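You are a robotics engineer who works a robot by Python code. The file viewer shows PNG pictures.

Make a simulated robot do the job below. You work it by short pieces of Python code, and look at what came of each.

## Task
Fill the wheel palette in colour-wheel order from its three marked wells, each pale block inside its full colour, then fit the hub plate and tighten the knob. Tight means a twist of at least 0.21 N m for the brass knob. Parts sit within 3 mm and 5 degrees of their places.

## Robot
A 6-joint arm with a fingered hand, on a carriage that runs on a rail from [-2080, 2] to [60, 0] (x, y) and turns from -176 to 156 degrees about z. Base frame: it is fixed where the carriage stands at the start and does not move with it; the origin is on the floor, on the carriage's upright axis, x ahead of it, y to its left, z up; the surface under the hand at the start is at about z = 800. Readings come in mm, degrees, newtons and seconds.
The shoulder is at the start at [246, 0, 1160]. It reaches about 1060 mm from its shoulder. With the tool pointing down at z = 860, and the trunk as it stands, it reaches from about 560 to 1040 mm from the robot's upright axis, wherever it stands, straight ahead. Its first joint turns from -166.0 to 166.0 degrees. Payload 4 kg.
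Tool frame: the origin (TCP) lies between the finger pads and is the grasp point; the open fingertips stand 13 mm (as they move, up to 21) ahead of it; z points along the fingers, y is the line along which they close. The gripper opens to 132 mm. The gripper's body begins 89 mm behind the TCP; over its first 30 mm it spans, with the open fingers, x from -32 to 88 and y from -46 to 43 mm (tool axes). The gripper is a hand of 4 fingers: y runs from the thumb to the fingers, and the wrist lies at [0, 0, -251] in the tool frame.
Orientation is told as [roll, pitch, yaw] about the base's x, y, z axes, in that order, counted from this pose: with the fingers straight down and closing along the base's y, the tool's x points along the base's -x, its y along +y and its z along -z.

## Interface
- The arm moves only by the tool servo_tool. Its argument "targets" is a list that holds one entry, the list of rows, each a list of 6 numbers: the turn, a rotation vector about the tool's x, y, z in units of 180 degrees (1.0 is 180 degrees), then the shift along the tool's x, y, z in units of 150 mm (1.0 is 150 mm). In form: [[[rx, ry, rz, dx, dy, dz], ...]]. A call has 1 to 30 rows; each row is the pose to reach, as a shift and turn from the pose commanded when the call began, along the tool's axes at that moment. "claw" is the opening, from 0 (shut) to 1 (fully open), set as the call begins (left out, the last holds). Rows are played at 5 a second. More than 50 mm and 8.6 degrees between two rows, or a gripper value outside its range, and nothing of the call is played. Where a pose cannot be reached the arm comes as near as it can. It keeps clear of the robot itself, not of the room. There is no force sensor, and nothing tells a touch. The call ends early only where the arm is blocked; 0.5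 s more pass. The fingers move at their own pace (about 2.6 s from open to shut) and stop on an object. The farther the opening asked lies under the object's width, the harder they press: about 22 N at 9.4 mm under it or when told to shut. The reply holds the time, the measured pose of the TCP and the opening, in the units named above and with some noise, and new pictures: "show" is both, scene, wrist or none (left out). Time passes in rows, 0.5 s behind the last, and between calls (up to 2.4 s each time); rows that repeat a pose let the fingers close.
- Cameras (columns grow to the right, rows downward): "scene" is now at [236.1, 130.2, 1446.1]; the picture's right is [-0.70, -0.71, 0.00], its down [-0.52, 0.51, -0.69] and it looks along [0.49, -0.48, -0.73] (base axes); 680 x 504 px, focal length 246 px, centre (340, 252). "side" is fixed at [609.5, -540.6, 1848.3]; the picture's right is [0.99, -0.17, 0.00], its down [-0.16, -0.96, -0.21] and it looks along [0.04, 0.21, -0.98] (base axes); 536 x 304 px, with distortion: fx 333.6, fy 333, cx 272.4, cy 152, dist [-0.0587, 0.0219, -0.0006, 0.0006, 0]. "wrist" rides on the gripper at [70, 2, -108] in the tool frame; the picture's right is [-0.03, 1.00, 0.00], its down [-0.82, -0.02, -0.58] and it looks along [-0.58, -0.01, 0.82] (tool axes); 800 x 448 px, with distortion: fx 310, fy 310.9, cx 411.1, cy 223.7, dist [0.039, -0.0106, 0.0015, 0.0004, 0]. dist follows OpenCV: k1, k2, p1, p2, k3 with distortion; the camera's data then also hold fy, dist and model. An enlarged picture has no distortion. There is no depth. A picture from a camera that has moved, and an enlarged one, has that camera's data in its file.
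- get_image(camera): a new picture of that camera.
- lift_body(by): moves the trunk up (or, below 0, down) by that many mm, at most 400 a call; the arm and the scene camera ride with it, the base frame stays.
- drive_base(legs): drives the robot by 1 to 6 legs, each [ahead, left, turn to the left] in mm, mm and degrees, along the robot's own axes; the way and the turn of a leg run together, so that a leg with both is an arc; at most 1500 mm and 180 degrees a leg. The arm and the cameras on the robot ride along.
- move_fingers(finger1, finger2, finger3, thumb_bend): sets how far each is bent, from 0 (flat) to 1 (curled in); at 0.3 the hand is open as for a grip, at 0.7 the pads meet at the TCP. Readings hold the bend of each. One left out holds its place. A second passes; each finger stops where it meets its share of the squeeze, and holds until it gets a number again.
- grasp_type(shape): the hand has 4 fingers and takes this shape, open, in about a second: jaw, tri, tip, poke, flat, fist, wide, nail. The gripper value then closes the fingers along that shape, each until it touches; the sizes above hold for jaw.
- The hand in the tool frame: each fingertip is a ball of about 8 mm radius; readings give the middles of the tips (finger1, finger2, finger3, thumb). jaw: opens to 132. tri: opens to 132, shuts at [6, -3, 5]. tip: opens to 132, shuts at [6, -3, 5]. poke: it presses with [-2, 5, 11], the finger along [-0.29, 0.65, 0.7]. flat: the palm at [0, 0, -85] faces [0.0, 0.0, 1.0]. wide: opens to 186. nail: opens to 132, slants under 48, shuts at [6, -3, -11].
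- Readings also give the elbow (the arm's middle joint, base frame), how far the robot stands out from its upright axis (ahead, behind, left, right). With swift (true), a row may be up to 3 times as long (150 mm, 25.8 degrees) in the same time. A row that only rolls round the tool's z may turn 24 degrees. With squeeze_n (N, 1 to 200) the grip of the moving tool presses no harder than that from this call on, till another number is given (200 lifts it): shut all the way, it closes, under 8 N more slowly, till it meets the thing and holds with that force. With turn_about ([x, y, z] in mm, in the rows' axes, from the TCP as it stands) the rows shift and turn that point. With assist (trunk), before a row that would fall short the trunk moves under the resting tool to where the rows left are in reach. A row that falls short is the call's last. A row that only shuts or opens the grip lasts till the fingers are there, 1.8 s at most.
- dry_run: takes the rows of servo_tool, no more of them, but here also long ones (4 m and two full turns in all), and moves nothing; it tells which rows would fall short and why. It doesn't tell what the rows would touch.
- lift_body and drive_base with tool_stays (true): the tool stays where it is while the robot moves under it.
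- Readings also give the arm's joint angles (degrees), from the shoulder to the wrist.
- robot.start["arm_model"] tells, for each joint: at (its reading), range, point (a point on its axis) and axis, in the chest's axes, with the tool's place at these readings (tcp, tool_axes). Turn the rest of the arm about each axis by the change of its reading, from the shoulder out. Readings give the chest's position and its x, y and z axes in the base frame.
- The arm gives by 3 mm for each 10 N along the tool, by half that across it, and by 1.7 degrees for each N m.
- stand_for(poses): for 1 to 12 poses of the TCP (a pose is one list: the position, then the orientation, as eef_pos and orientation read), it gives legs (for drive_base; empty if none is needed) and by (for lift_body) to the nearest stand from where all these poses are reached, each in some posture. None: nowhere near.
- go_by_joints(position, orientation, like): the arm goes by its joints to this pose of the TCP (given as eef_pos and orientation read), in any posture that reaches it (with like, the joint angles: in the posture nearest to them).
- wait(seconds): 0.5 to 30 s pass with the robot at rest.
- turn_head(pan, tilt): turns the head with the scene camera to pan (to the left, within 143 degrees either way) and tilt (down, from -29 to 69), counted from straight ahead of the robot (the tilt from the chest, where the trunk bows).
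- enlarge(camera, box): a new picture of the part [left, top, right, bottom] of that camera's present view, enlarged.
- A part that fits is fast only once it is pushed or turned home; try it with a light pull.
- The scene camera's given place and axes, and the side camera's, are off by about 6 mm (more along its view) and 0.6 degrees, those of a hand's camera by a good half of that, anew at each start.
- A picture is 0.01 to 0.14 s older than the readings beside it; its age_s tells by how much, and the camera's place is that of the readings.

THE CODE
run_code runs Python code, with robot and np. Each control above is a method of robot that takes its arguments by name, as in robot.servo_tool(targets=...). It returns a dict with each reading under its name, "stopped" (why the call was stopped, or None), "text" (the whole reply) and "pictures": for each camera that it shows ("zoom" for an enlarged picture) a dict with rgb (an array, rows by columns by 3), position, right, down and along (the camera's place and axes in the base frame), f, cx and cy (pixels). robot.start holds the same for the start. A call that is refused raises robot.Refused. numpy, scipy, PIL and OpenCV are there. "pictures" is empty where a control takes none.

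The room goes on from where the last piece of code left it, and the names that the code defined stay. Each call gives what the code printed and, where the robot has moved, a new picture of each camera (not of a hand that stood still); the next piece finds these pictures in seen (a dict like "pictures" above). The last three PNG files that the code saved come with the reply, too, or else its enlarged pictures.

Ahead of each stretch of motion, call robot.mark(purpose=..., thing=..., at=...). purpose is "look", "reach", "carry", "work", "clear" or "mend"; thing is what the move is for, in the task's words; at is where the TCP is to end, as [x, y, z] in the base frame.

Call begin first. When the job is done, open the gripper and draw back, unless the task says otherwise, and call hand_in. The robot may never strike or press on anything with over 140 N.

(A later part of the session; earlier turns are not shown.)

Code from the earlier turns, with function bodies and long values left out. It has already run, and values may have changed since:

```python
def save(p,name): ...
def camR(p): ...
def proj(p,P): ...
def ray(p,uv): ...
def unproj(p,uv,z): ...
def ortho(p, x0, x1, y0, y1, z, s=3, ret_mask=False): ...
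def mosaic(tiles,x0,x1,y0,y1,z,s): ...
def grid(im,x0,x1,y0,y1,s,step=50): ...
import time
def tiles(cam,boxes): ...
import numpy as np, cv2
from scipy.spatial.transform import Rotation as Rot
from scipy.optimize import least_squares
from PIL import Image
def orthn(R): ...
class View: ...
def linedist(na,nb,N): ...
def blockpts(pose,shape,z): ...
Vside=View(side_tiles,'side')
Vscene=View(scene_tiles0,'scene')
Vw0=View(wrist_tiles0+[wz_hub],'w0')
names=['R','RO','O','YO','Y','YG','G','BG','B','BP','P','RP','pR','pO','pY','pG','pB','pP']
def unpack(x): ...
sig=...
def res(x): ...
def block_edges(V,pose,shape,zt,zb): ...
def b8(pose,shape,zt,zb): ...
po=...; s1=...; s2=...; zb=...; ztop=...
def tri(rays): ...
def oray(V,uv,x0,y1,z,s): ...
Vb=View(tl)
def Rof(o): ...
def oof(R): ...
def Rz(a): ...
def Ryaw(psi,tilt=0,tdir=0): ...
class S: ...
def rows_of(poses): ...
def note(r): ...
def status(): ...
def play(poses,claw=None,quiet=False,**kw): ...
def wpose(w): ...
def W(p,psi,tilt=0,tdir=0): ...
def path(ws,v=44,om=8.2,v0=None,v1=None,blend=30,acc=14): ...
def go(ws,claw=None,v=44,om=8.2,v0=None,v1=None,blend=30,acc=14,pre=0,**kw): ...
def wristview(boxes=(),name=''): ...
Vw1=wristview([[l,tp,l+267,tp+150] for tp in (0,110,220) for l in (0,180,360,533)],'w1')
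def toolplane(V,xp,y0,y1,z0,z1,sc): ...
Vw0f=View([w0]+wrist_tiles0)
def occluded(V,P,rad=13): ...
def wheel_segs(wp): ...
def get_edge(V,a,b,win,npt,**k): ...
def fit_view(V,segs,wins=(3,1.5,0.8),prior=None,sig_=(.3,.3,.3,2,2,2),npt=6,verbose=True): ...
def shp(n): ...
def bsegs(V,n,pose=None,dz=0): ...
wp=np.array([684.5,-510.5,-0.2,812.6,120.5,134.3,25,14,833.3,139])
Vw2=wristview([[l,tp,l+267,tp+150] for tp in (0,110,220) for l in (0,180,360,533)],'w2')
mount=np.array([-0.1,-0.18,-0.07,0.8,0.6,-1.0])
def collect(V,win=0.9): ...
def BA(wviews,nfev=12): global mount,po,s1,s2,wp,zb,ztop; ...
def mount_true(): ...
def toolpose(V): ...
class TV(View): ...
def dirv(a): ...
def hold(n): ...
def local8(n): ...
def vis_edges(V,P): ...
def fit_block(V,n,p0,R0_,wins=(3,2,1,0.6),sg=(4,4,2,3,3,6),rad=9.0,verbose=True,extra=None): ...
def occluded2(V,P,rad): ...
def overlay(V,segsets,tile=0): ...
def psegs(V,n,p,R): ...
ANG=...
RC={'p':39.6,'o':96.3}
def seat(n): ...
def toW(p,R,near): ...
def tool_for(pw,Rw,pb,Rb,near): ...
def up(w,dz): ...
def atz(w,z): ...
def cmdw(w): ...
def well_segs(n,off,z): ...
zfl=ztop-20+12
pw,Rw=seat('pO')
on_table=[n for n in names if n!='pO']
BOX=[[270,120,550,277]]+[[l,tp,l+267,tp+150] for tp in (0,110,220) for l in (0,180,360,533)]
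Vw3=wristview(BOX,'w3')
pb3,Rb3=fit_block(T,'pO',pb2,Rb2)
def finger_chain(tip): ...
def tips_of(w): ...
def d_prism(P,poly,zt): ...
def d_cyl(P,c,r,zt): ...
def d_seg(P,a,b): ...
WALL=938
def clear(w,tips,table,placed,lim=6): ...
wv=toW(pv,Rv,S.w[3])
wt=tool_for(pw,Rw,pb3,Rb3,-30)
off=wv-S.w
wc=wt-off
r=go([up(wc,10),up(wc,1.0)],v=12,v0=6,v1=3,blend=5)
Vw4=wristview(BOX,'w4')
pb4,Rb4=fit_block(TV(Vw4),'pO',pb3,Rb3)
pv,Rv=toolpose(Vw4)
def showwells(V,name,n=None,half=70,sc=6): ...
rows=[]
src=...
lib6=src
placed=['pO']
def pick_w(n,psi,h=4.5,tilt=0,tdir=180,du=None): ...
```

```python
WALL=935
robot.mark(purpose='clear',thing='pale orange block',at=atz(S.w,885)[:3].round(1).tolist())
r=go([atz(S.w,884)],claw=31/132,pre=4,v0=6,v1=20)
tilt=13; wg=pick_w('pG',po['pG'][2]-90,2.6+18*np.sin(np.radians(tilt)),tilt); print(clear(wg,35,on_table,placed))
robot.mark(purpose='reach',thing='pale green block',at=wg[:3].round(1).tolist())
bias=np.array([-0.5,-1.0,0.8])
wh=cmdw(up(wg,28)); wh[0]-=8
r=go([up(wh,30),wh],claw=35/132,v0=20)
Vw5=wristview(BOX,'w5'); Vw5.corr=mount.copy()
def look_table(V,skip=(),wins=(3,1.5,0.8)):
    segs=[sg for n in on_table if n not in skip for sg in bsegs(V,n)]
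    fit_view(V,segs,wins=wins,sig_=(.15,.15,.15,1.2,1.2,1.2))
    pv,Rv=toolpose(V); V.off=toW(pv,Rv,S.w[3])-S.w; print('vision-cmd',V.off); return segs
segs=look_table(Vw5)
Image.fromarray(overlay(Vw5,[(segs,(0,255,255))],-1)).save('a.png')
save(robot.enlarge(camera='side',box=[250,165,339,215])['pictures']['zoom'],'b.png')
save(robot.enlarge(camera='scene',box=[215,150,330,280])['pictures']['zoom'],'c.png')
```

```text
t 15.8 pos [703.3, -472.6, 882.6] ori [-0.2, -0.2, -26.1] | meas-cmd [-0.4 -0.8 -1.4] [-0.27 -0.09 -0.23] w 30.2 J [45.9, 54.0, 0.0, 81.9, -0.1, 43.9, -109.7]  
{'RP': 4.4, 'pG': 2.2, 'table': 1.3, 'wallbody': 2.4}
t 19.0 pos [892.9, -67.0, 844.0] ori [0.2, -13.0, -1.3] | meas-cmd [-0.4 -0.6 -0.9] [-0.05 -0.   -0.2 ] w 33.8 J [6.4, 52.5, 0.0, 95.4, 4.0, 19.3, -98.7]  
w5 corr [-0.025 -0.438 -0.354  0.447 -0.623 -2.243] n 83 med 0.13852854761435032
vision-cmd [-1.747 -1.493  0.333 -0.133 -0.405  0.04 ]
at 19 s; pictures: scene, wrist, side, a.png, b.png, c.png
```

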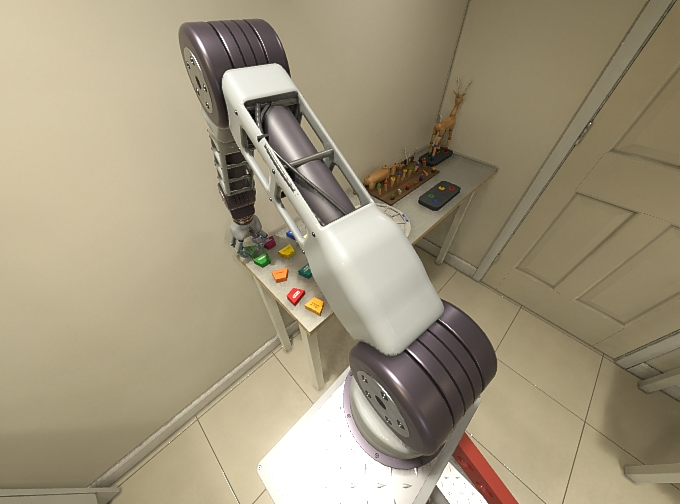

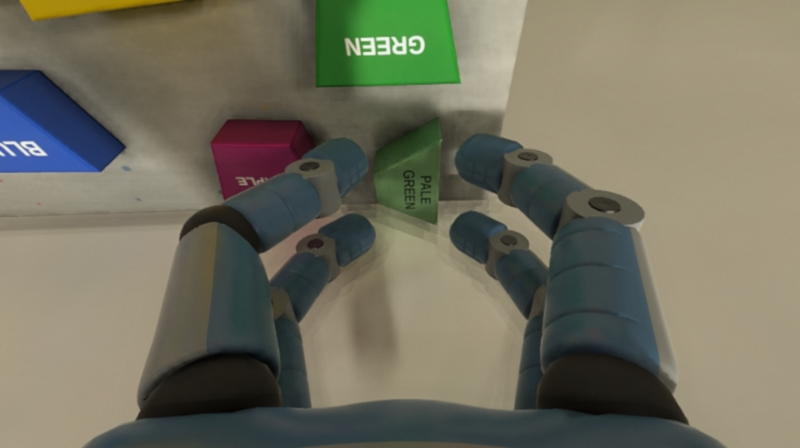

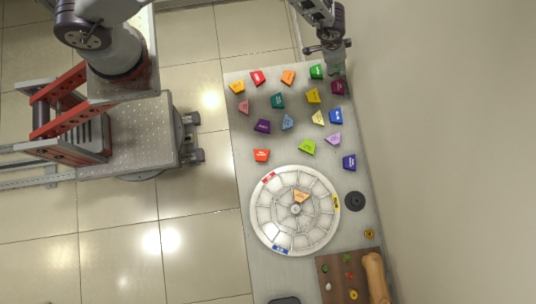

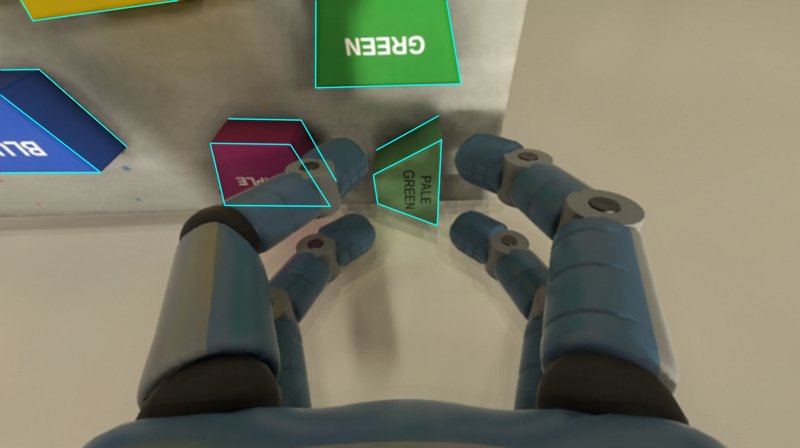

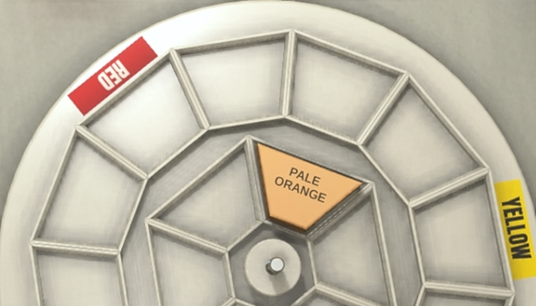

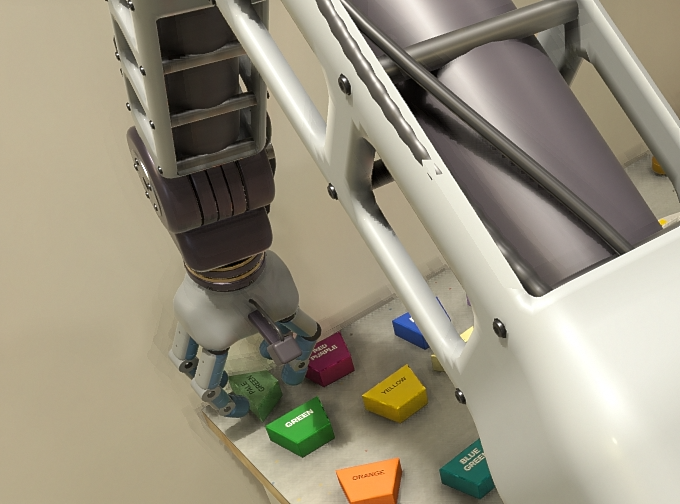

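```python
Vw3.vis=Vw4.vis=['YG','pP']; Vw3.wheel=Vw4.wheel=True; Vw5.vis=list(on_table); Vw5.wheel=False
WV=[Vw0,Vw1,Vw2,Vw3,Vw4,Vw5]
for V in [Vside,Vscene]+WV: collect(V)
BA(WV,nfev=15); zfl=ztop-8
print(np.mean([V.tR.T@(V.p0-V.tp) for V in WV],0))
for V in WV[1:]:
    pv,Rv=toolpose(V); print(V.name,toW(pv,Rv,V.w[3])-V.w,V.tp-V.w[:3])
```

```text
mount [-0.086 -0.154 -0.14  -0.303 -0.278 -1.449] sd [0.063 0.079 0.087 0.676 0.853 0.948]
z 819.3190860894887 799.2290973308021 [54.499 34.076 37.863] [55.871 19.145 31.762]
wheel [ 683.382 -511.863   -0.067  810.342  120.5    134.983   24.921   13.953  832.504  139.   ] sd [0.9   0.9   0.106 1.086]
side [-0.15  -0.159 -0.445  0.205  2.07  -0.574] 418
scene [ -0.12    0.022   0.005  -5.625  -7.066 -14.006] 491
w0 [-0.012  0.02   0.037  0.141 -0.504  0.19 ] 340
w1 [-0.01   0.03   0.001 -0.225  0.709  0.67 ] 272
w2 [-0.002 -0.011  0.056  0.154 -0.019 -0.091] 157
w3 [ 0.004 -0.033 -0.027 -0.13  -0.069 -0.947] 70
w4 [ 0.007 -0.014 -0.017 -0.262 -0.345  0.697] 60
w5 [ 0.004 -0.008 -0.064  0.284  0.194 -0.599] 66
[  70.246    0.716 -109.378]
w1 [ 0.372 -0.662  0.105 -0.041  0.036  0.04 ] [ 0.5  0.2 -1.6]
w2 [ 0.574 -1.128  0.559 -0.149 -0.153 -0.049] [ 0.909 -1.215  0.1  ]
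w3 [-1.022 -1.894  0.385  0.055 -0.078 -0.038] [-1.337 -0.24   0.666]
w4 [-0.607 -1.174  1.802 -0.139 -0.208 -0.102] [ 1.122 -0.673  0.14 ]
w5 [-1.097 -0.732  0.277 -0.117 -0.045 -0.016] [-0.355 -0.578 -0.857]
at 19 s; pictures: none, as the robot has not moved
```

```python
mount[3]=0.3
def voff(V):
    pv,Rv=toolpose(V); o=toW(pv,Rv,V.w[3])-V.w; o[4:]=0; return o
off=voff(Vw5); print(off)
wg=pick_w('pG',po['pG'][2]-90,2.8+18*np.sin(np.radians(tilt)),tilt)
r=go([up(wg-off,16),wg-off],v=16,v0=8,v1=4,blend=8)
r=play([wpose(S.w)],claw=17/132,squeeze_n=8); print(r['fingertips'])
def inhand_guess(n,w):
    p,R=wpose(w); return R.T@(np.r_[po[n][:2],ztop]-p),R.T@Rz(po[n][2])
pb,Rb=inhand_guess('pG',wg); print(pb)
Vg=wristview([[270,120,550,277]],'g'); T=TV(Vg)
pb2,Rb2=fit_block(T,'pG',pb,Rb,wins=(4,3,2,1,0.6)); print(pb2); print((np.array(S.r['fingertips'])-pb2)@Rb2)
Image.fromarray(overlay(T,[(psegs(T,'pG',pb2,Rb2),(255,0,255))])).save('a.png')
```

```text
[-1.125 -1.334  0.272 -0.117  0.     0.   ]
t 20.2 pos [903.0, -66.5, 818.7] ori [0.3, -12.9, -0.8] | meas-cmd [ 0.2 -0.7  1.6] [0.1 0.1 0.1] w 34.2 J [6.4, 56.1, 0.0, 92.2, 4.6, 19.0, -99.8]  
t 20.9 pos [903.9, -68.3, 819.8] ori [0.1, -12.8, -0.8] | meas-cmd [ 1.1 -2.5  2.7] [-0.09  0.2   0.05] w 22.0 J [6.4, 56.1, 0.0, 92.1, 4.1, 19.0, -99.4]  
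[[18.4, 20.8, 4.9], [-17.7, 18.9, 6.7], [-17.6, -18.9, 4.4], [17.4, -19.7, 5.5]]
[-1.542 -3.274 -1.686]
pG fit d [ 1.66  0.47  1.53  0.42 -3.1   3.47] sd [0.19 0.08 0.41 0.68 0.34 0.27] inl 55 / 72
[ 0.123 -2.807 -0.156]
[[ 22.505  18.548  -8.149]
 [ 22.809 -17.373  -3.713]
 [-14.948 -19.193  -1.424]
 [-17.853  14.983  -8.524]]
at 21 s; pictures: scene, wrist, side, a.png
```

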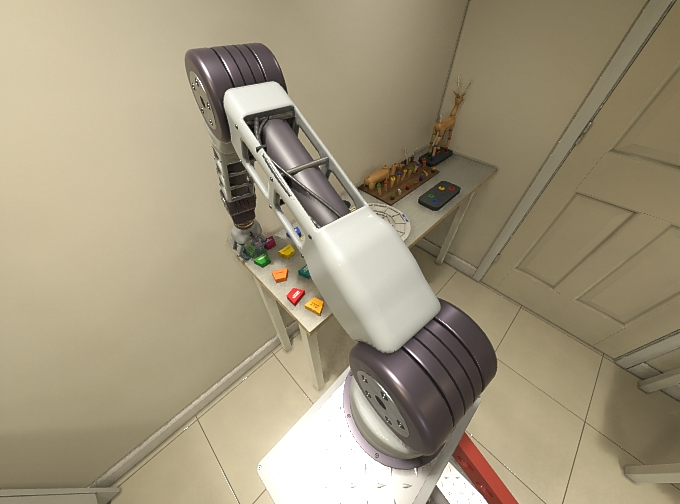

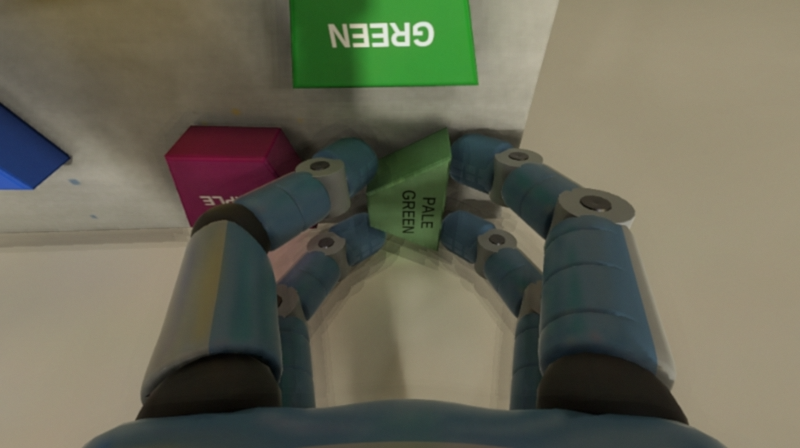

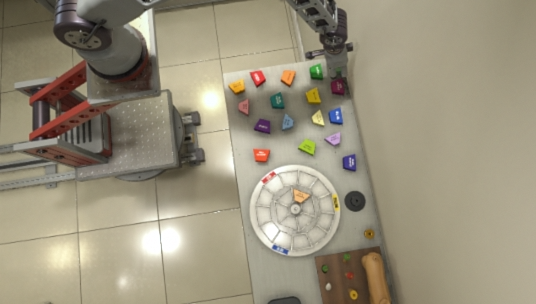

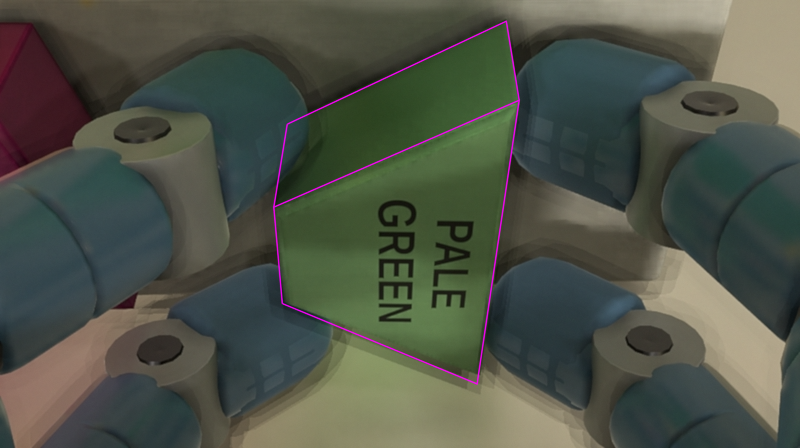

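```python
pw,Rw=seat('pG'); wt=tool_for(pw,Rw,pb2,Rb2,-150); print(wt)
robot.mark(purpose='carry',thing='pale green block',at=wt[:3].round(1).tolist())
w1=up(S.w,32); w1[0]-=5
r=go([w1],v0=5,v1=12,acc=8); print(r['fingertips'])
Vg=wristview([[270,120,550,277]],'g'); T=TV(Vg)
pb3,Rb3=fit_block(T,'pG',pb2,Rb2,wins=(4,3,2,1,0.6)); print(pb3); print((np.array(S.r['fingertips'])-pb3)@Rb3)
Image.fromarray(overlay(T,[(psegs(T,'pG',pb3,Rb3),(255,0,255))])).save('a.png')
```

```text
[ 704.565 -548.604  831.183 -146.552   -5.405    8.295]
t 22.2 pos [900.3, -66.2, 848.6] ori [0.2, -12.9, -0.9] | meas-cmd [ 2.5 -0.4 -0.5] [ 0.01  0.1  -0.03] w 21.4 J [6.4, 52.4, 0.0, 94.2, 4.1, 20.5, -99.3]  
[[18.1, 16.4, 4.1], [-17.6, 14.0, 3.7], [-17.1, -16.5, 3.8], [19.1, -16.9, 3.8]]
pG fit d [-0.73 -4.28 -0.25 -3.13 -0.08 -1.32] sd [0.38 0.07 0.56 1.2  0.46 0.3 ] inl 42 / 49
[-0.604 -7.087 -0.409]
[[ 22.542  18.32   -8.834]
 [ 21.502 -16.828  -2.206]
 [ -8.968 -17.242  -0.838]
 [-10.724  18.386  -7.016]]
at 22 s; pictures: scene, wrist, side, a.png
```

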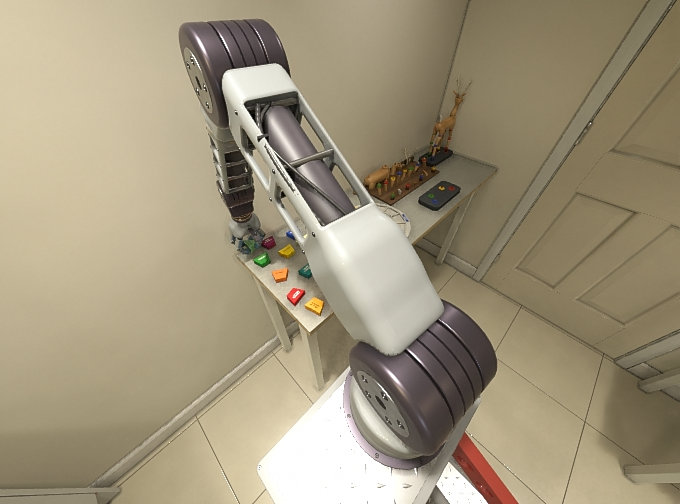

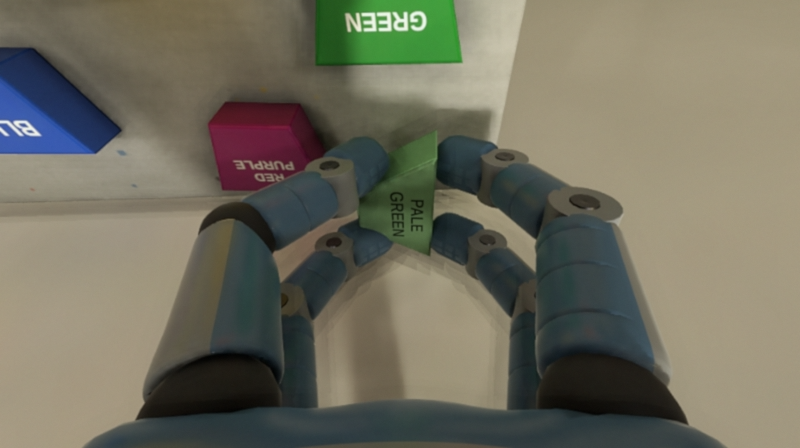

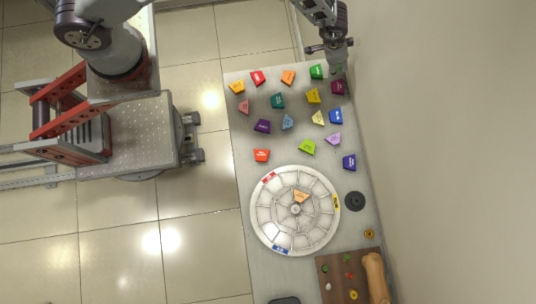

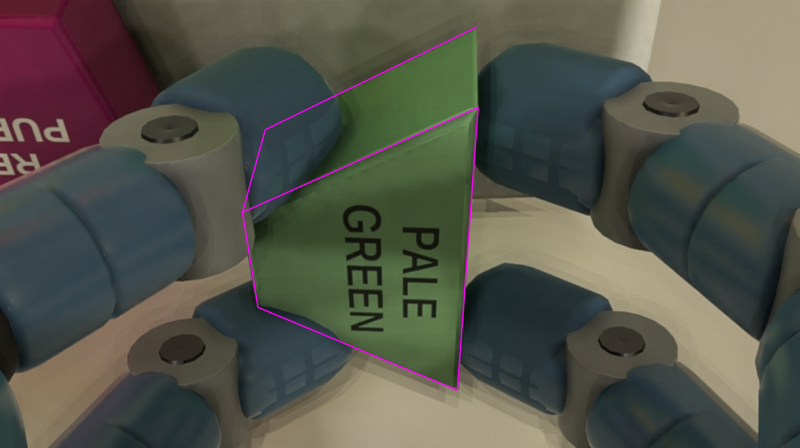

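```python
on_table.remove('pG')
wt=tool_for(pw,Rw,pb3,Rb3,-150); print(wt)
def pathclear(ws,tips,table,lim=5,**k):
    out={}
    for w in path([S.w]+list(ws),v=15,om=2.8,**k):
        w=w.copy(); w[:3]+=bias
        for n,v in clear(w,tips,table,placed,lim).items(): out[n]=min(out.get(n,99),v)
    return out
for dz in (2,3,4,5): print(dz,clear(up(wt,dz),np.array(S.r['fingertips']),on_table,placed),clear(up(wt,dz),30,on_table,placed))
bias=np.array([-0.8,-1.4,0.6])
w1=up(S.w,38); w1[0]-=25
ws=[w1,atz(cmdw(wt),890),up(cmdw(wt),22)]
pc=pathclear(ws,np.array(S.r['fingertips']),on_table,blend=20); print(pc)
assert min(pc.values(),default=9)>2
r=go(ws,blend=20); print(r['fingertips'])
Vw6=wristview(BOX,'w6'); Vw6.corr=mount.copy()
T=TV(Vw6); pb4,Rb4=fit_block(T,'pG',pb3,Rb3); print(pb4); print((np.array(S.r['fingertips'])-pb4)@Rb4)
Image.fromarray(overlay(T,[(psegs(T,'pG',pb4,Rb4),(255,0,255))],[i for i,t in enumerate(T.tiles) if abs(t['f']-886)<15][0])).save('b.png')
showwells(Vw6,'a.png',None,140,3.5)
```

```text
[ 707.285 -551.911  830.453 -148.142   -2.717    9.924]
2 {'stud': 3.3, 'rim': -0.6} {'boss': 4.4, 'stud': 2.9, 'rim': -0.4}
3 {'stud': 3.6, 'rim': 0.3} {'boss': 4.6, 'stud': 3.1, 'rim': 0.3}
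4 {'stud': 4.0, 'rim': 1.2} {'boss': 4.8, 'stud': 3.3, 'rim': 1.1}
5 {'stud': 4.3, 'rim': 2.1} {'boss': 5.0, 'stud': 3.6, 'rim': 1.9}
{}
t 27.2 pos [706.4, -550.6, 852.1] ori [-3.0, -9.9, -148.1] | meas-cmd [-1.7 -0.1  0.2] [ 0.01  0.06 -0.22] w 21.4 J [47.0, 67.8, 0.0, 57.3, -10.4, 60.2, 17.0]  
[[18.1, 16.4, 4.1], [-17.6, 14.0, 3.7], [-17.1, -16.5, 3.8], [19.1, -16.9, 3.8]]
pG fit d [-0.01 -0.11  0.1   0.27 -0.2   0.28] sd [0.35 0.07 0.55 1.07 0.43 0.28] inl 44 / 47
[-0.612 -7.197 -0.304]
[[ 22.589  18.505  -8.582]
 [ 21.715 -16.674  -2.092]
 [ -8.758 -17.259  -0.841]
 [-10.684  18.383  -6.889]]
at 27 s; pictures: scene, wrist, side, b.png, a.png
```

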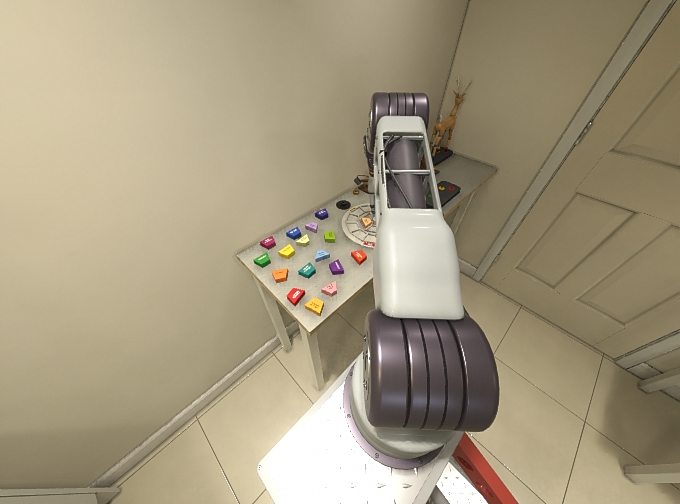

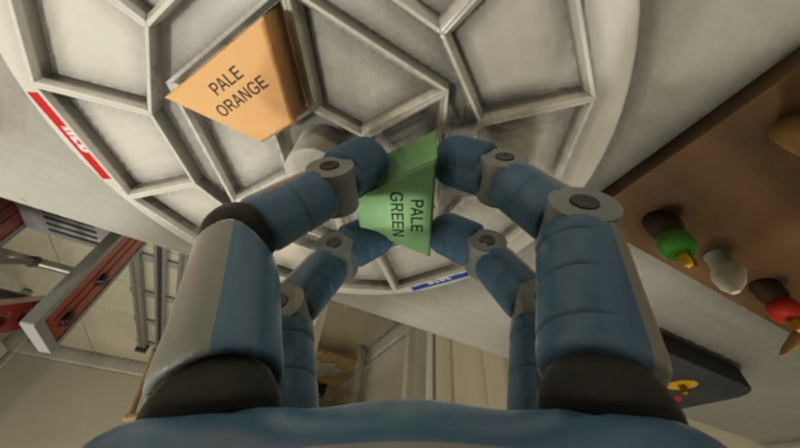

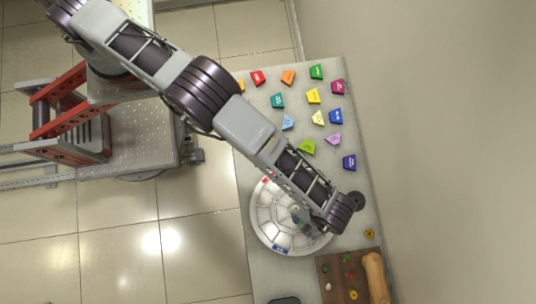

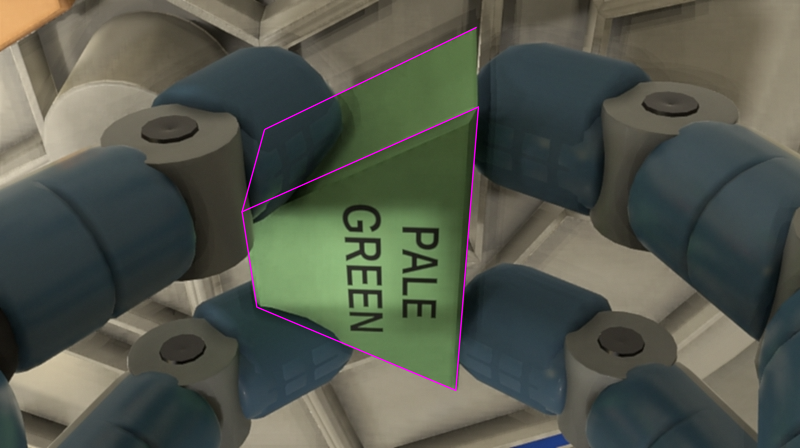

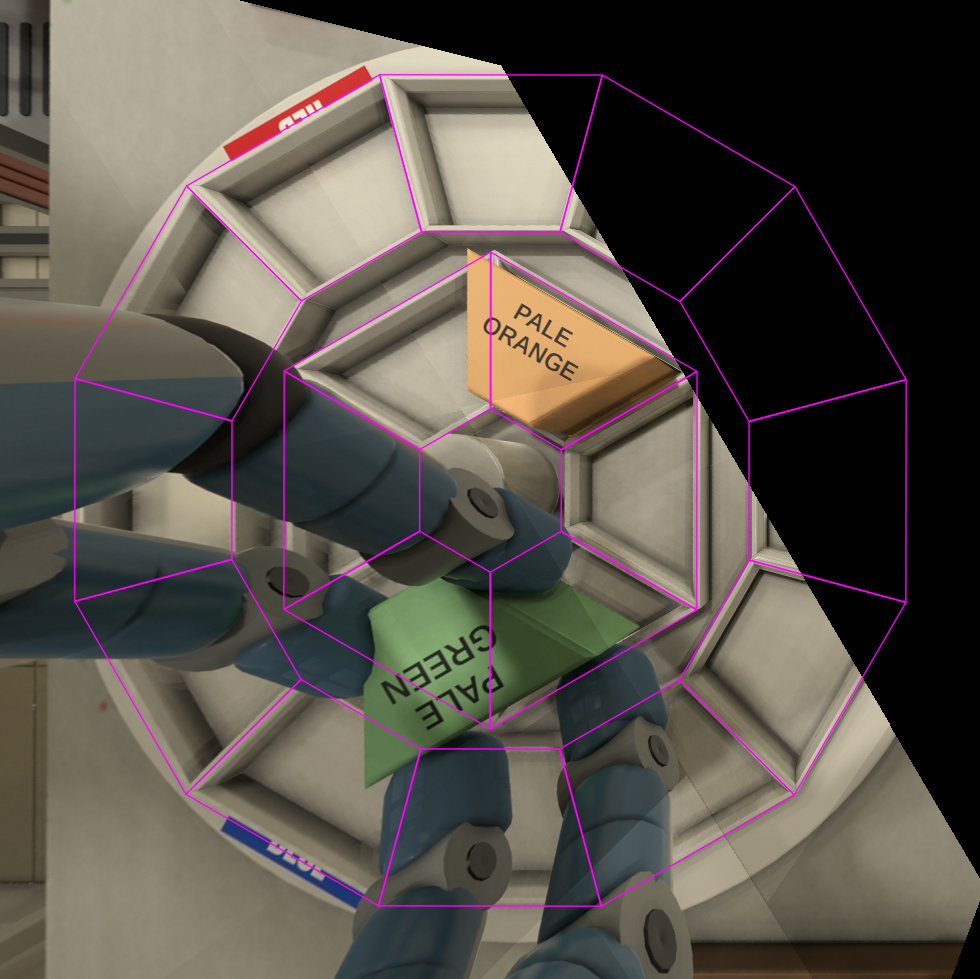

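```python
lib7 = r'''
seen_pose={}
def placed_segs(V):
    out=[]
    for n in placed:
        q,_=seat(n); ps=seen_pose.get(n,(q[0],q[1],ANG[n]+wp[2])); P=blockpts(ps,shp(n),q[2])
        out+=[(P[i],P[(i+1)%4]) for i in range(4)]
    return out
def hidden_by_blocks(V,Pm):
    c=V.pose()[1]; d=c-Pm
    for n in placed:
        q,_=seat(n); poly=blockpts((q[0],q[1],ANG[n]+wp[2]),shp(n),0)[:,:2]
        t=np.linspace(0,1,8)*(q[2]-Pm[2])/d[2]
        if d_prism(Pm+t[:,None]*d,poly,q[2]+1).min()<1.5: return True
    return False
def rim_segs(V):
    c=V.pose()[1]; out=[]
    for n in names:
        s_=well_segs(n,3.55,zfl+6.6); q,Rq=seat(n)
        for k,sg in ((0,1),(2,-1)):
            a,b=s_[k]; m=(a+b)/2
            if sg*Rq[:,0]@(c-m)<-10:
                for u0,u1 in ((0,.5),(.5,1)):
                    A,B=a+(b-a)*u0,a+(b-a)*u1
                    if not hidden_by_blocks(V,(A+B)/2): out.append((A,B))
    return out
def look_wheel(V,wins=(2.5,1.5)):
    ws_=wheel_segs(wp)
    segs=placed_segs(V)+[tuple(x) for x in ws_[[1,4,7]]]+[(a+(b-a)*0.6,b) for a,b in ws_[[0,3,6]]]+[(a,a+(b-a)*0.4) for a,b in ws_[[2,5,8]]]+[sg for n in on_table if po[n][1]<-290 for sg in bsegs(V,n)]
    pr=mount.copy(); sg_=(.12,.12,.12,1.2,1.2,1.2)
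    fit_view(V,segs,wins=wins,prior=pr,sig_=sg_,npt=8)
    segs2=segs+rim_segs(V)
    fit_view(V,segs2,wins=(1.0,0.7),prior=pr,sig_=sg_,npt=6)
    V.off=voff(V); print('vision-cmd',V.off); return segs2
'''
open('lib7.py','w').write(lib7); exec(lib7)
sg=look_wheel(Vw6)
showwells(Vw6,'a.png',None,125,4.4)
```

```text
w6 corr [-0.092 -0.409 -0.216  1.855  0.837 -1.862] n 51 med 0.07308119090644061
w6 corr [-0.31  -0.517 -0.147  1.451  0.29  -1.191] n 106 med 0.10298260034670594
vision-cmd [-3.69  -2.364  0.829 -0.354  0.     0.   ]
at 27 s; pictures: a.png
```

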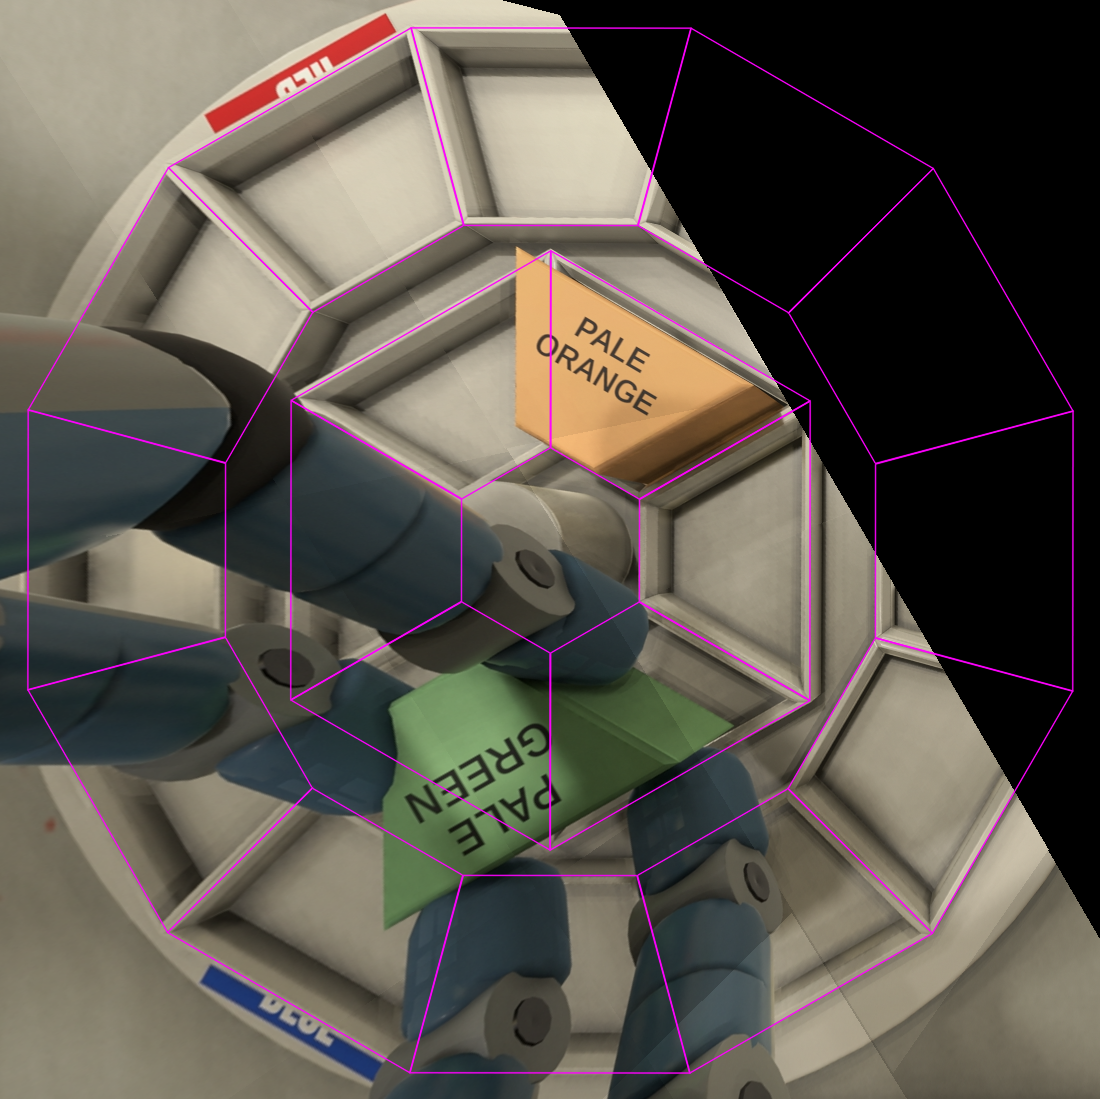

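```python
def check_block(n,pb,Rb,name='a.png',show=True):
    V=wristview(BOX,'c'); V.corr=mount.copy(); look_wheel(V)
    pb_,Rb_=fit_block(TV(V),n,pb,Rb); pv,Rv=toolpose(V); pw,Rw=seat(n)
    print('block-seat',Rw.T@(pv+Rv@pb_-pw),np.degrees(Rot.from_matrix(Rw.T@Rv@Rb_).as_rotvec()))
    if show: showwells(V,name,n)
    return V,pb_,Rb_
wt=tool_for(pw,Rw,pb4,Rb4,-150); wc=wt-Vw6.off
r=go([up(wc,11),up(wc,3.6)],v=12,v0=6,v1=3,blend=5); print(r['fingertips'])
Vw7,pb5,Rb5=check_block('pG',pb4,Rb4)
```

```text
t 28.0 pos [711.3, -550.9, 835.0] ori [-3.0, -9.8, -147.7] | meas-cmd [ 0.2 -1.3  1.7] [ 0.08  0.25 -0.48] w 21.5 J [46.7, 69.7, 0.0, 55.9, -10.5, 59.6, 16.9]  
[[18.1, 16.4, 4.1], [-17.6, 14.0, 3.7], [-17.1, -16.5, 3.8], [19.1, -16.9, 3.8]]
c corr [-0.139 -0.35  -0.162  1.315  0.965 -1.653] n 53 med 0.06131454184124158
c corr [-0.29  -0.451 -0.086  0.811  0.72  -0.887] n 109 med 0.11836745972563448
vision-cmd [-2.563 -2.507  2.212 -0.46   0.     0.   ]
pG fit d [ 0.39 -0.05 -0.59 -0.03  0.41  0.02] sd [0.35 0.07 0.53 1.08 0.42 0.3 ] inl 40 / 43
block-seat [0.651 1.416 5.552] [-0.014  0.355 -0.168]
at 28 s; pictures: scene, wrist, side, a.png
```

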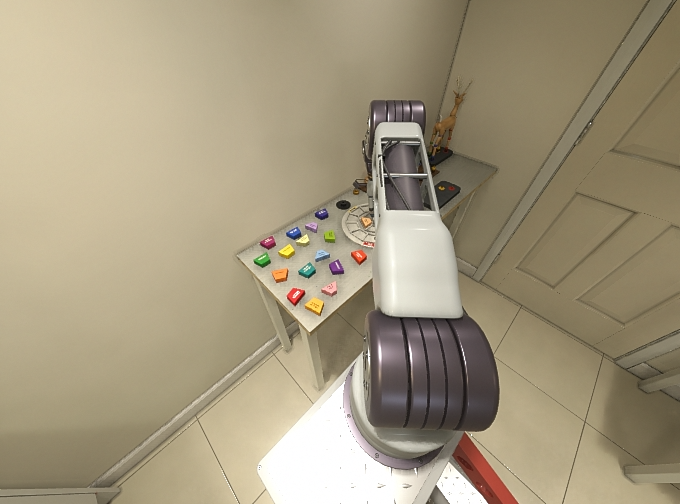

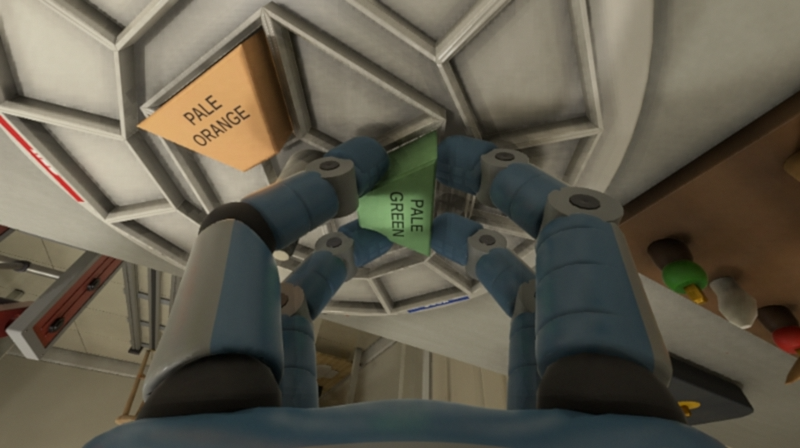

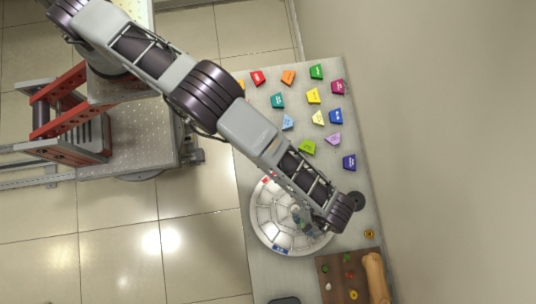

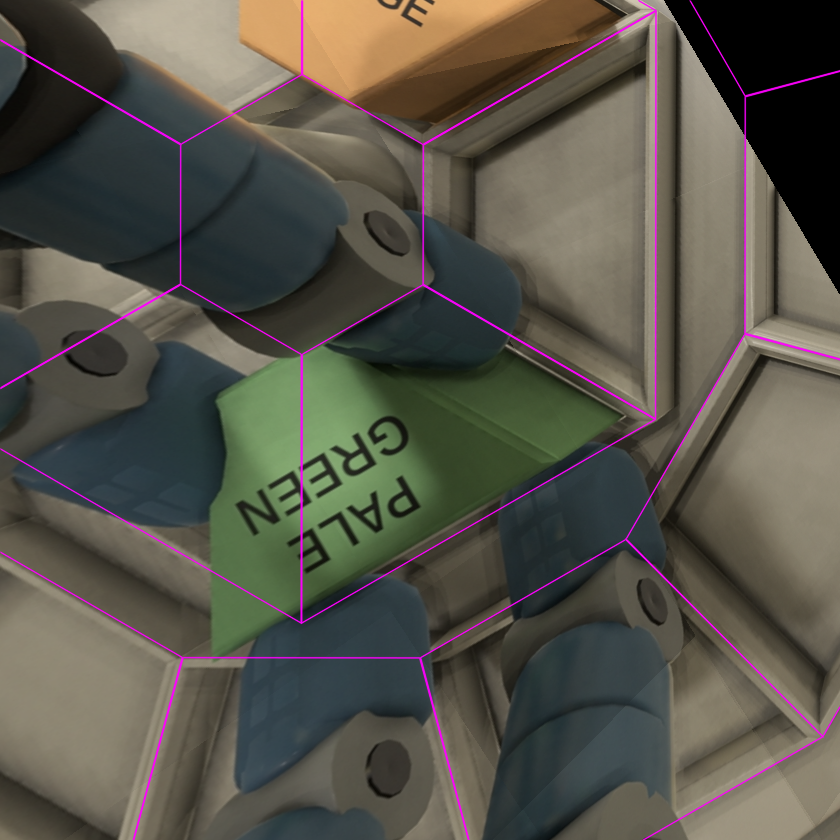

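```python
w=S.w.copy(); w[:3]-=Rw@np.array([0.5,1.2,1.2])
r=go([w])
robot.mark(purpose='clear',thing='pale green block',at=atz(S.w,885)[:3].round(1).tolist())
placed.append('pG')
wg=pick_w('pP',po['pP'][2]-270,5); print(wg,clear(wg,36,on_table,placed))
r=go([atz(S.w,884)],claw=30/132,pre=4,v0=6,v1=20)
robot.mark(purpose='reach',thing='pale purple block',at=wg[:3].round(1).tolist())
wh=cmdw(up(wg,26)); ws=[atz(wh,884),wh]; pc=pathclear(ws,36,on_table); print(pc)
```

```text
t 28.4 pos [711.0, -550.8, 834.8] ori [-3.0, -9.7, -147.5] | meas-cmd [ 1.2 -1.   2.7] [ 0.13  0.17 -0.28] w 21.6 J [46.7, 69.7, 0.0, 56.1, -10.4, 59.5, 16.8]  
[ 845.496 -312.207  819.319 -166.192    0.      -0.   ] {'pP': 2.8, 'wallbody': -0.2}
t 31.1 pos [709.6, -550.1, 885.0] ori [-2.9, -9.9, -147.5] | meas-cmd [-0.2 -0.3  1. ] [-0.06  0.28 -0.26] w 29.2 J [46.7, 65.0, 0.0, 57.8, -10.2, 62.3, 16.3]  
{'wallbody': -0.2}
at 31 s; pictures: scene, wrist, side
```

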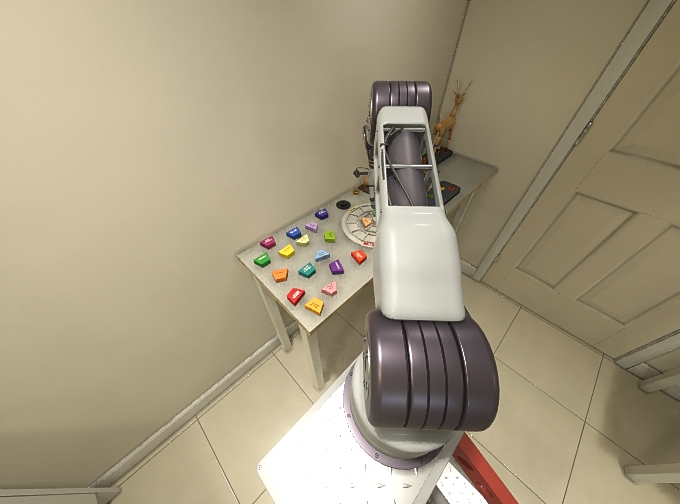

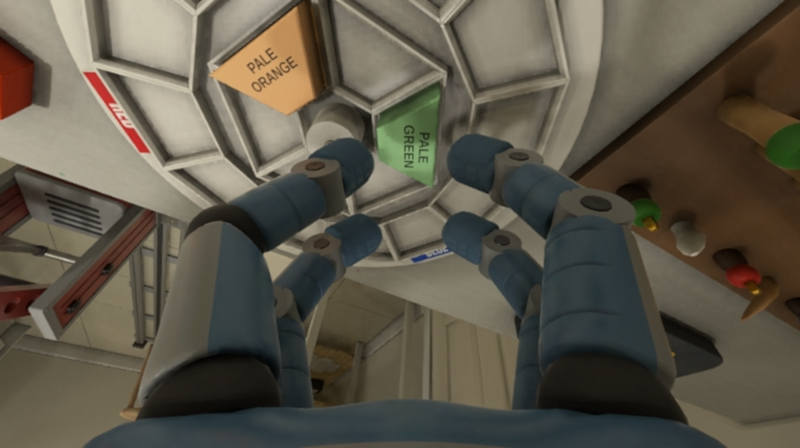

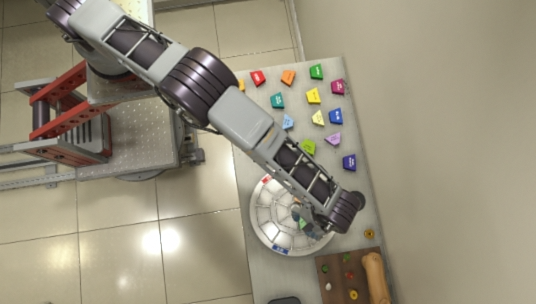

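```python
Vw8=wristview(BOX,'w8'); Vw8.corr=mount.copy(); look_wheel(Vw8)
Vw6.name='w6'; Vw7.name='w7'
lib8 = r'''
def world_pts(zt,z0,a,b,w,pp,sp,ex):
    """ex: zplaced, zrim, rim offset, rc pale, rc outer"""
    P=[b8(pp[i],b if n[0]=='p' else a,zt,z0) for i,n in enumerate(names)]+[wheel_segs(w).reshape(-1,3)]
    for i,n in enumerate(names):
        sh=b if n[0]=='p' else a; an=ANG[n]+w[2]; c=w[:2]+(ex[3] if n[0]=='p' else ex[4])*dirv(an)[:2]
        P.append(blockpts((c[0]+sp[i,0],c[1]+sp[i,1],an+sp[i,2]),sh,ex[0]))
        L,S_,D=sh; al=np.arctan((L-S_)/2/D); off=ex[2]
        P.append(blockpts((c[0],c[1],an),(L+2*off*(1/np.cos(al)+np.tan(al)),S_+2*off*(1/np.cos(al)-np.tan(al)),D+2*off),ex[1]))
    return np.vstack(P)
def cur_pts(): return world_pts(ztop,zb,s1,s2,wp,np.array([po[n] for n in names]),SP,EX)
def collect2(V,win=0.9):
    global placed
    collect(V,win); ob=list(V.obs); P=cur_pts(); keep=placed; placed=getattr(V,'placed',[]); c=V.pose()[1]
    for i,n in enumerate(names):
        o=198+8*i
        if n in placed:
            for k in range(4):
                e=get_edge(V,P[o+k],P[o+(k+1)%4],win,6)
                if e is not None: ob+=[(o+k,o+(k+1)%4,*q,e[1]) for q in e[0]]
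        if V.wheel and V.name[0]=='w':
            for k,sg in ((0,1),(2,-1)):
                a,b=P[o+4+k],P[o+5+k]; m=(a+b)/2
                if sg*dirv(ANG[n])@(c-m)<-10 and not hidden_by_blocks(V,m) and n!=getattr(V,'held',''):
                    e=get_edge(V,a,b,0.7,4)
                    if e is not None: ob+=[(o+4+k,o+5+k,*q,e[1]) for q in e[0]]
    V.obs=np.array(ob); placed=keep
def BA2(fixed,wviews,nfev=12):
    global po,s1,s2,ztop,zb,wp,mount,SP,EX,zfl
    views=fixed+wviews; nv=len(views); pi=[names.index(n) for n in placed]
    x0=np.r_[np.ravel([V.corr for V in views]),mount,ztop,zb,s1,s2,wp,np.ravel([po[n] for n in names]),EX,SP[pi].ravel()]; o=6*nv
    wp0=wp.copy(); EX0=EX.copy()
    def un(x):
        sp=np.zeros((18,3)); sp[pi]=x[o+83:].reshape(-1,3)
        return x[o+6],x[o+7],x[o+8:o+11],x[o+11:o+14],x[o+14:o+24],x[o+24:o+78].reshape(-1,3),sp,x[o+78:o+83]
    def f(x):
        m=x[o:o+6]; u=un(x); P=world_pts(*u)
        r=[]; pr=[x[0:6]/sig['side']/1.3,x[6:12]/sig['scene']/1.3,m/[.25,.25,.25,2,2,3],(u[4]-wp0)/3,[(u[1]-800)/2.5],(u[7]-EX0)/1.0,x[o+83:]/0.6,[(m[3]-0.3)/0.4]]
        for k,V in enumerate(views):
            c=x[6*k:6*k+6]; q=V.norm(P,c); ob=V.obs; sg=0.25+ob[:,4]/2500
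            e=linedist(q[ob[:,0].astype(int)],q[ob[:,1].astype(int)],ob[:,2:4])*ob[:,4]/sg
            r.append(np.sign(e)*np.sqrt(np.log1p(e*e))*0.6)
            if k>=len(fixed): pr.append((c-m)/[.08,.08,.08,.7,.7,.7])
            elif k>=2: pr.append((c-x[0:6])/[.01,.01,.01,.1,.1,.1])
        return np.concatenate(r+pr)
    s=least_squares(f,x0,max_nfev=nfev); x=s.x
    for k,V in enumerate(views): V.corr=x[6*k:6*k+6].copy()
    mount=x[o:o+6].copy(); ztop,zb,s1,s2,wp,pp,SP,EX=un(x); po={n:pp[i].copy() for i,n in enumerate(names)}
    zfl=EX[0]-20; RC['p']=EX[3]; RC['o']=EX[4]
    sd=np.sqrt(np.diag(np.linalg.inv(s.jac.T@s.jac)))
    print('mount',mount,'sd',sd[o:o+6]); print('z',ztop,zb,s1,s2); print('wheel',wp,'EX',EX,'SP',SP[pi])
    for V in wviews: print(V.name,V.corr-mount,len(V.obs),'vis-cmd',voff(V)[:4] if hasattr(V,'w') else '')
'''
open('lib8.py','w').write(lib8); exec(lib8)
SP=np.zeros((18,3)); EX=np.array([zfl+20,zfl+6.6,3.55,39.6,96.3])
for V in (Vw6,Vw7,Vw8): V.vis=['RO'] if V is Vw8 else []; V.wheel=True; V.placed=['pO']
Vw8.placed=['pO','pG']; Vw6.held=Vw7.held='pG'; Vw3.held=Vw4.held='pO'
WV=[Vw0,Vw1,Vw2,Vw3,Vw4,Vw5,Vw6,Vw7,Vw8]
t=time.time()
for V in [Vside,Vscene]+WV: collect2(V)
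BA2([Vside,Vscene],WV,nfev=15); print(time.time()-t)
pw,Rw=seat('pG'); p_,R_=fit_block(Vw8,'pG',pw,Rw,wins=(2,1,0.6))
```

```text
w8 corr [-0.527 -0.315 -0.222  0.023 -1.393  1.094] n 81 med 0.24709435042328387
w8 corr [-0.475 -0.266 -0.267  0.124 -1.169  0.737] n 139 med 0.1454303763962111
vision-cmd [-1.966 -0.675 -0.475 -0.332  0.     0.   ]
mount [-0.099 -0.15  -0.178  0.246  0.102 -1.397] sd [0.054 0.063 0.07  0.266 0.522 0.586]
z 819.4349367048334 799.3551091727969 [54.505 34.092 37.833] [55.893 19.036 31.854]
wheel [ 684.032 -511.731   -0.024  810.333  120.5    135.053   24.964   13.989  832.597  139.   ] EX [831.368 817.464   3.712  39.83   96.514] SP [[-0.6    0.247  0.063]
 [ 0.317 -0.153 -0.158]]
w0 [-0.006  0.024  0.028 -0.016 -0.486  0.237] 373 vis-cmd 
w1 [-0.001  0.043  0.012 -0.442  0.722  0.722] 294 vis-cmd [ 0.357 -0.849  0.059 -0.043]
w2 [ 0.037  0.009  0.07   0.031 -0.347 -0.323] 162 vis-cmd [ 0.413 -0.67   0.509 -0.149]
w3 [ 0.01  -0.051 -0.021  0.023 -0.032 -0.874] 91 vis-cmd [-0.914 -1.826  0.34   0.04 ]
w4 [ 0.01  -0.039  0.001 -0.084 -0.363  0.784] 80 vis-cmd [-0.523 -1.081  1.718 -0.169]
w5 [ 0.006 -0.004 -0.06   0.231  0.109 -0.514] 65 vis-cmd [-1.094 -0.776  0.154 -0.118]
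w6 [-0.014 -0.024 -0.018  0.38   0.26  -0.814] 65 vis-cmd [-2.537 -1.711  1.035 -0.131]
w7 [-0.031 -0.012  0.014  0.046  0.498 -0.541] 68 vis-cmd [-1.243 -1.948  2.354 -0.249]
w8 [-0.02   0.039 -0.044 -0.305 -0.348  1.247] 96 vis-cmd [-1.071 -0.429 -0.014 -0.307]
27.65184473991394
pG fit d [ 0.06 -0.33 -0.53  1.14  0.19 -0.82] sd [0.21 0.12 0.45 0.43 0.74 0.24] inl 64 / 71
at 31 s; pictures: 195_zoom.png, 196_zoom.png, 197_zoom.png
```

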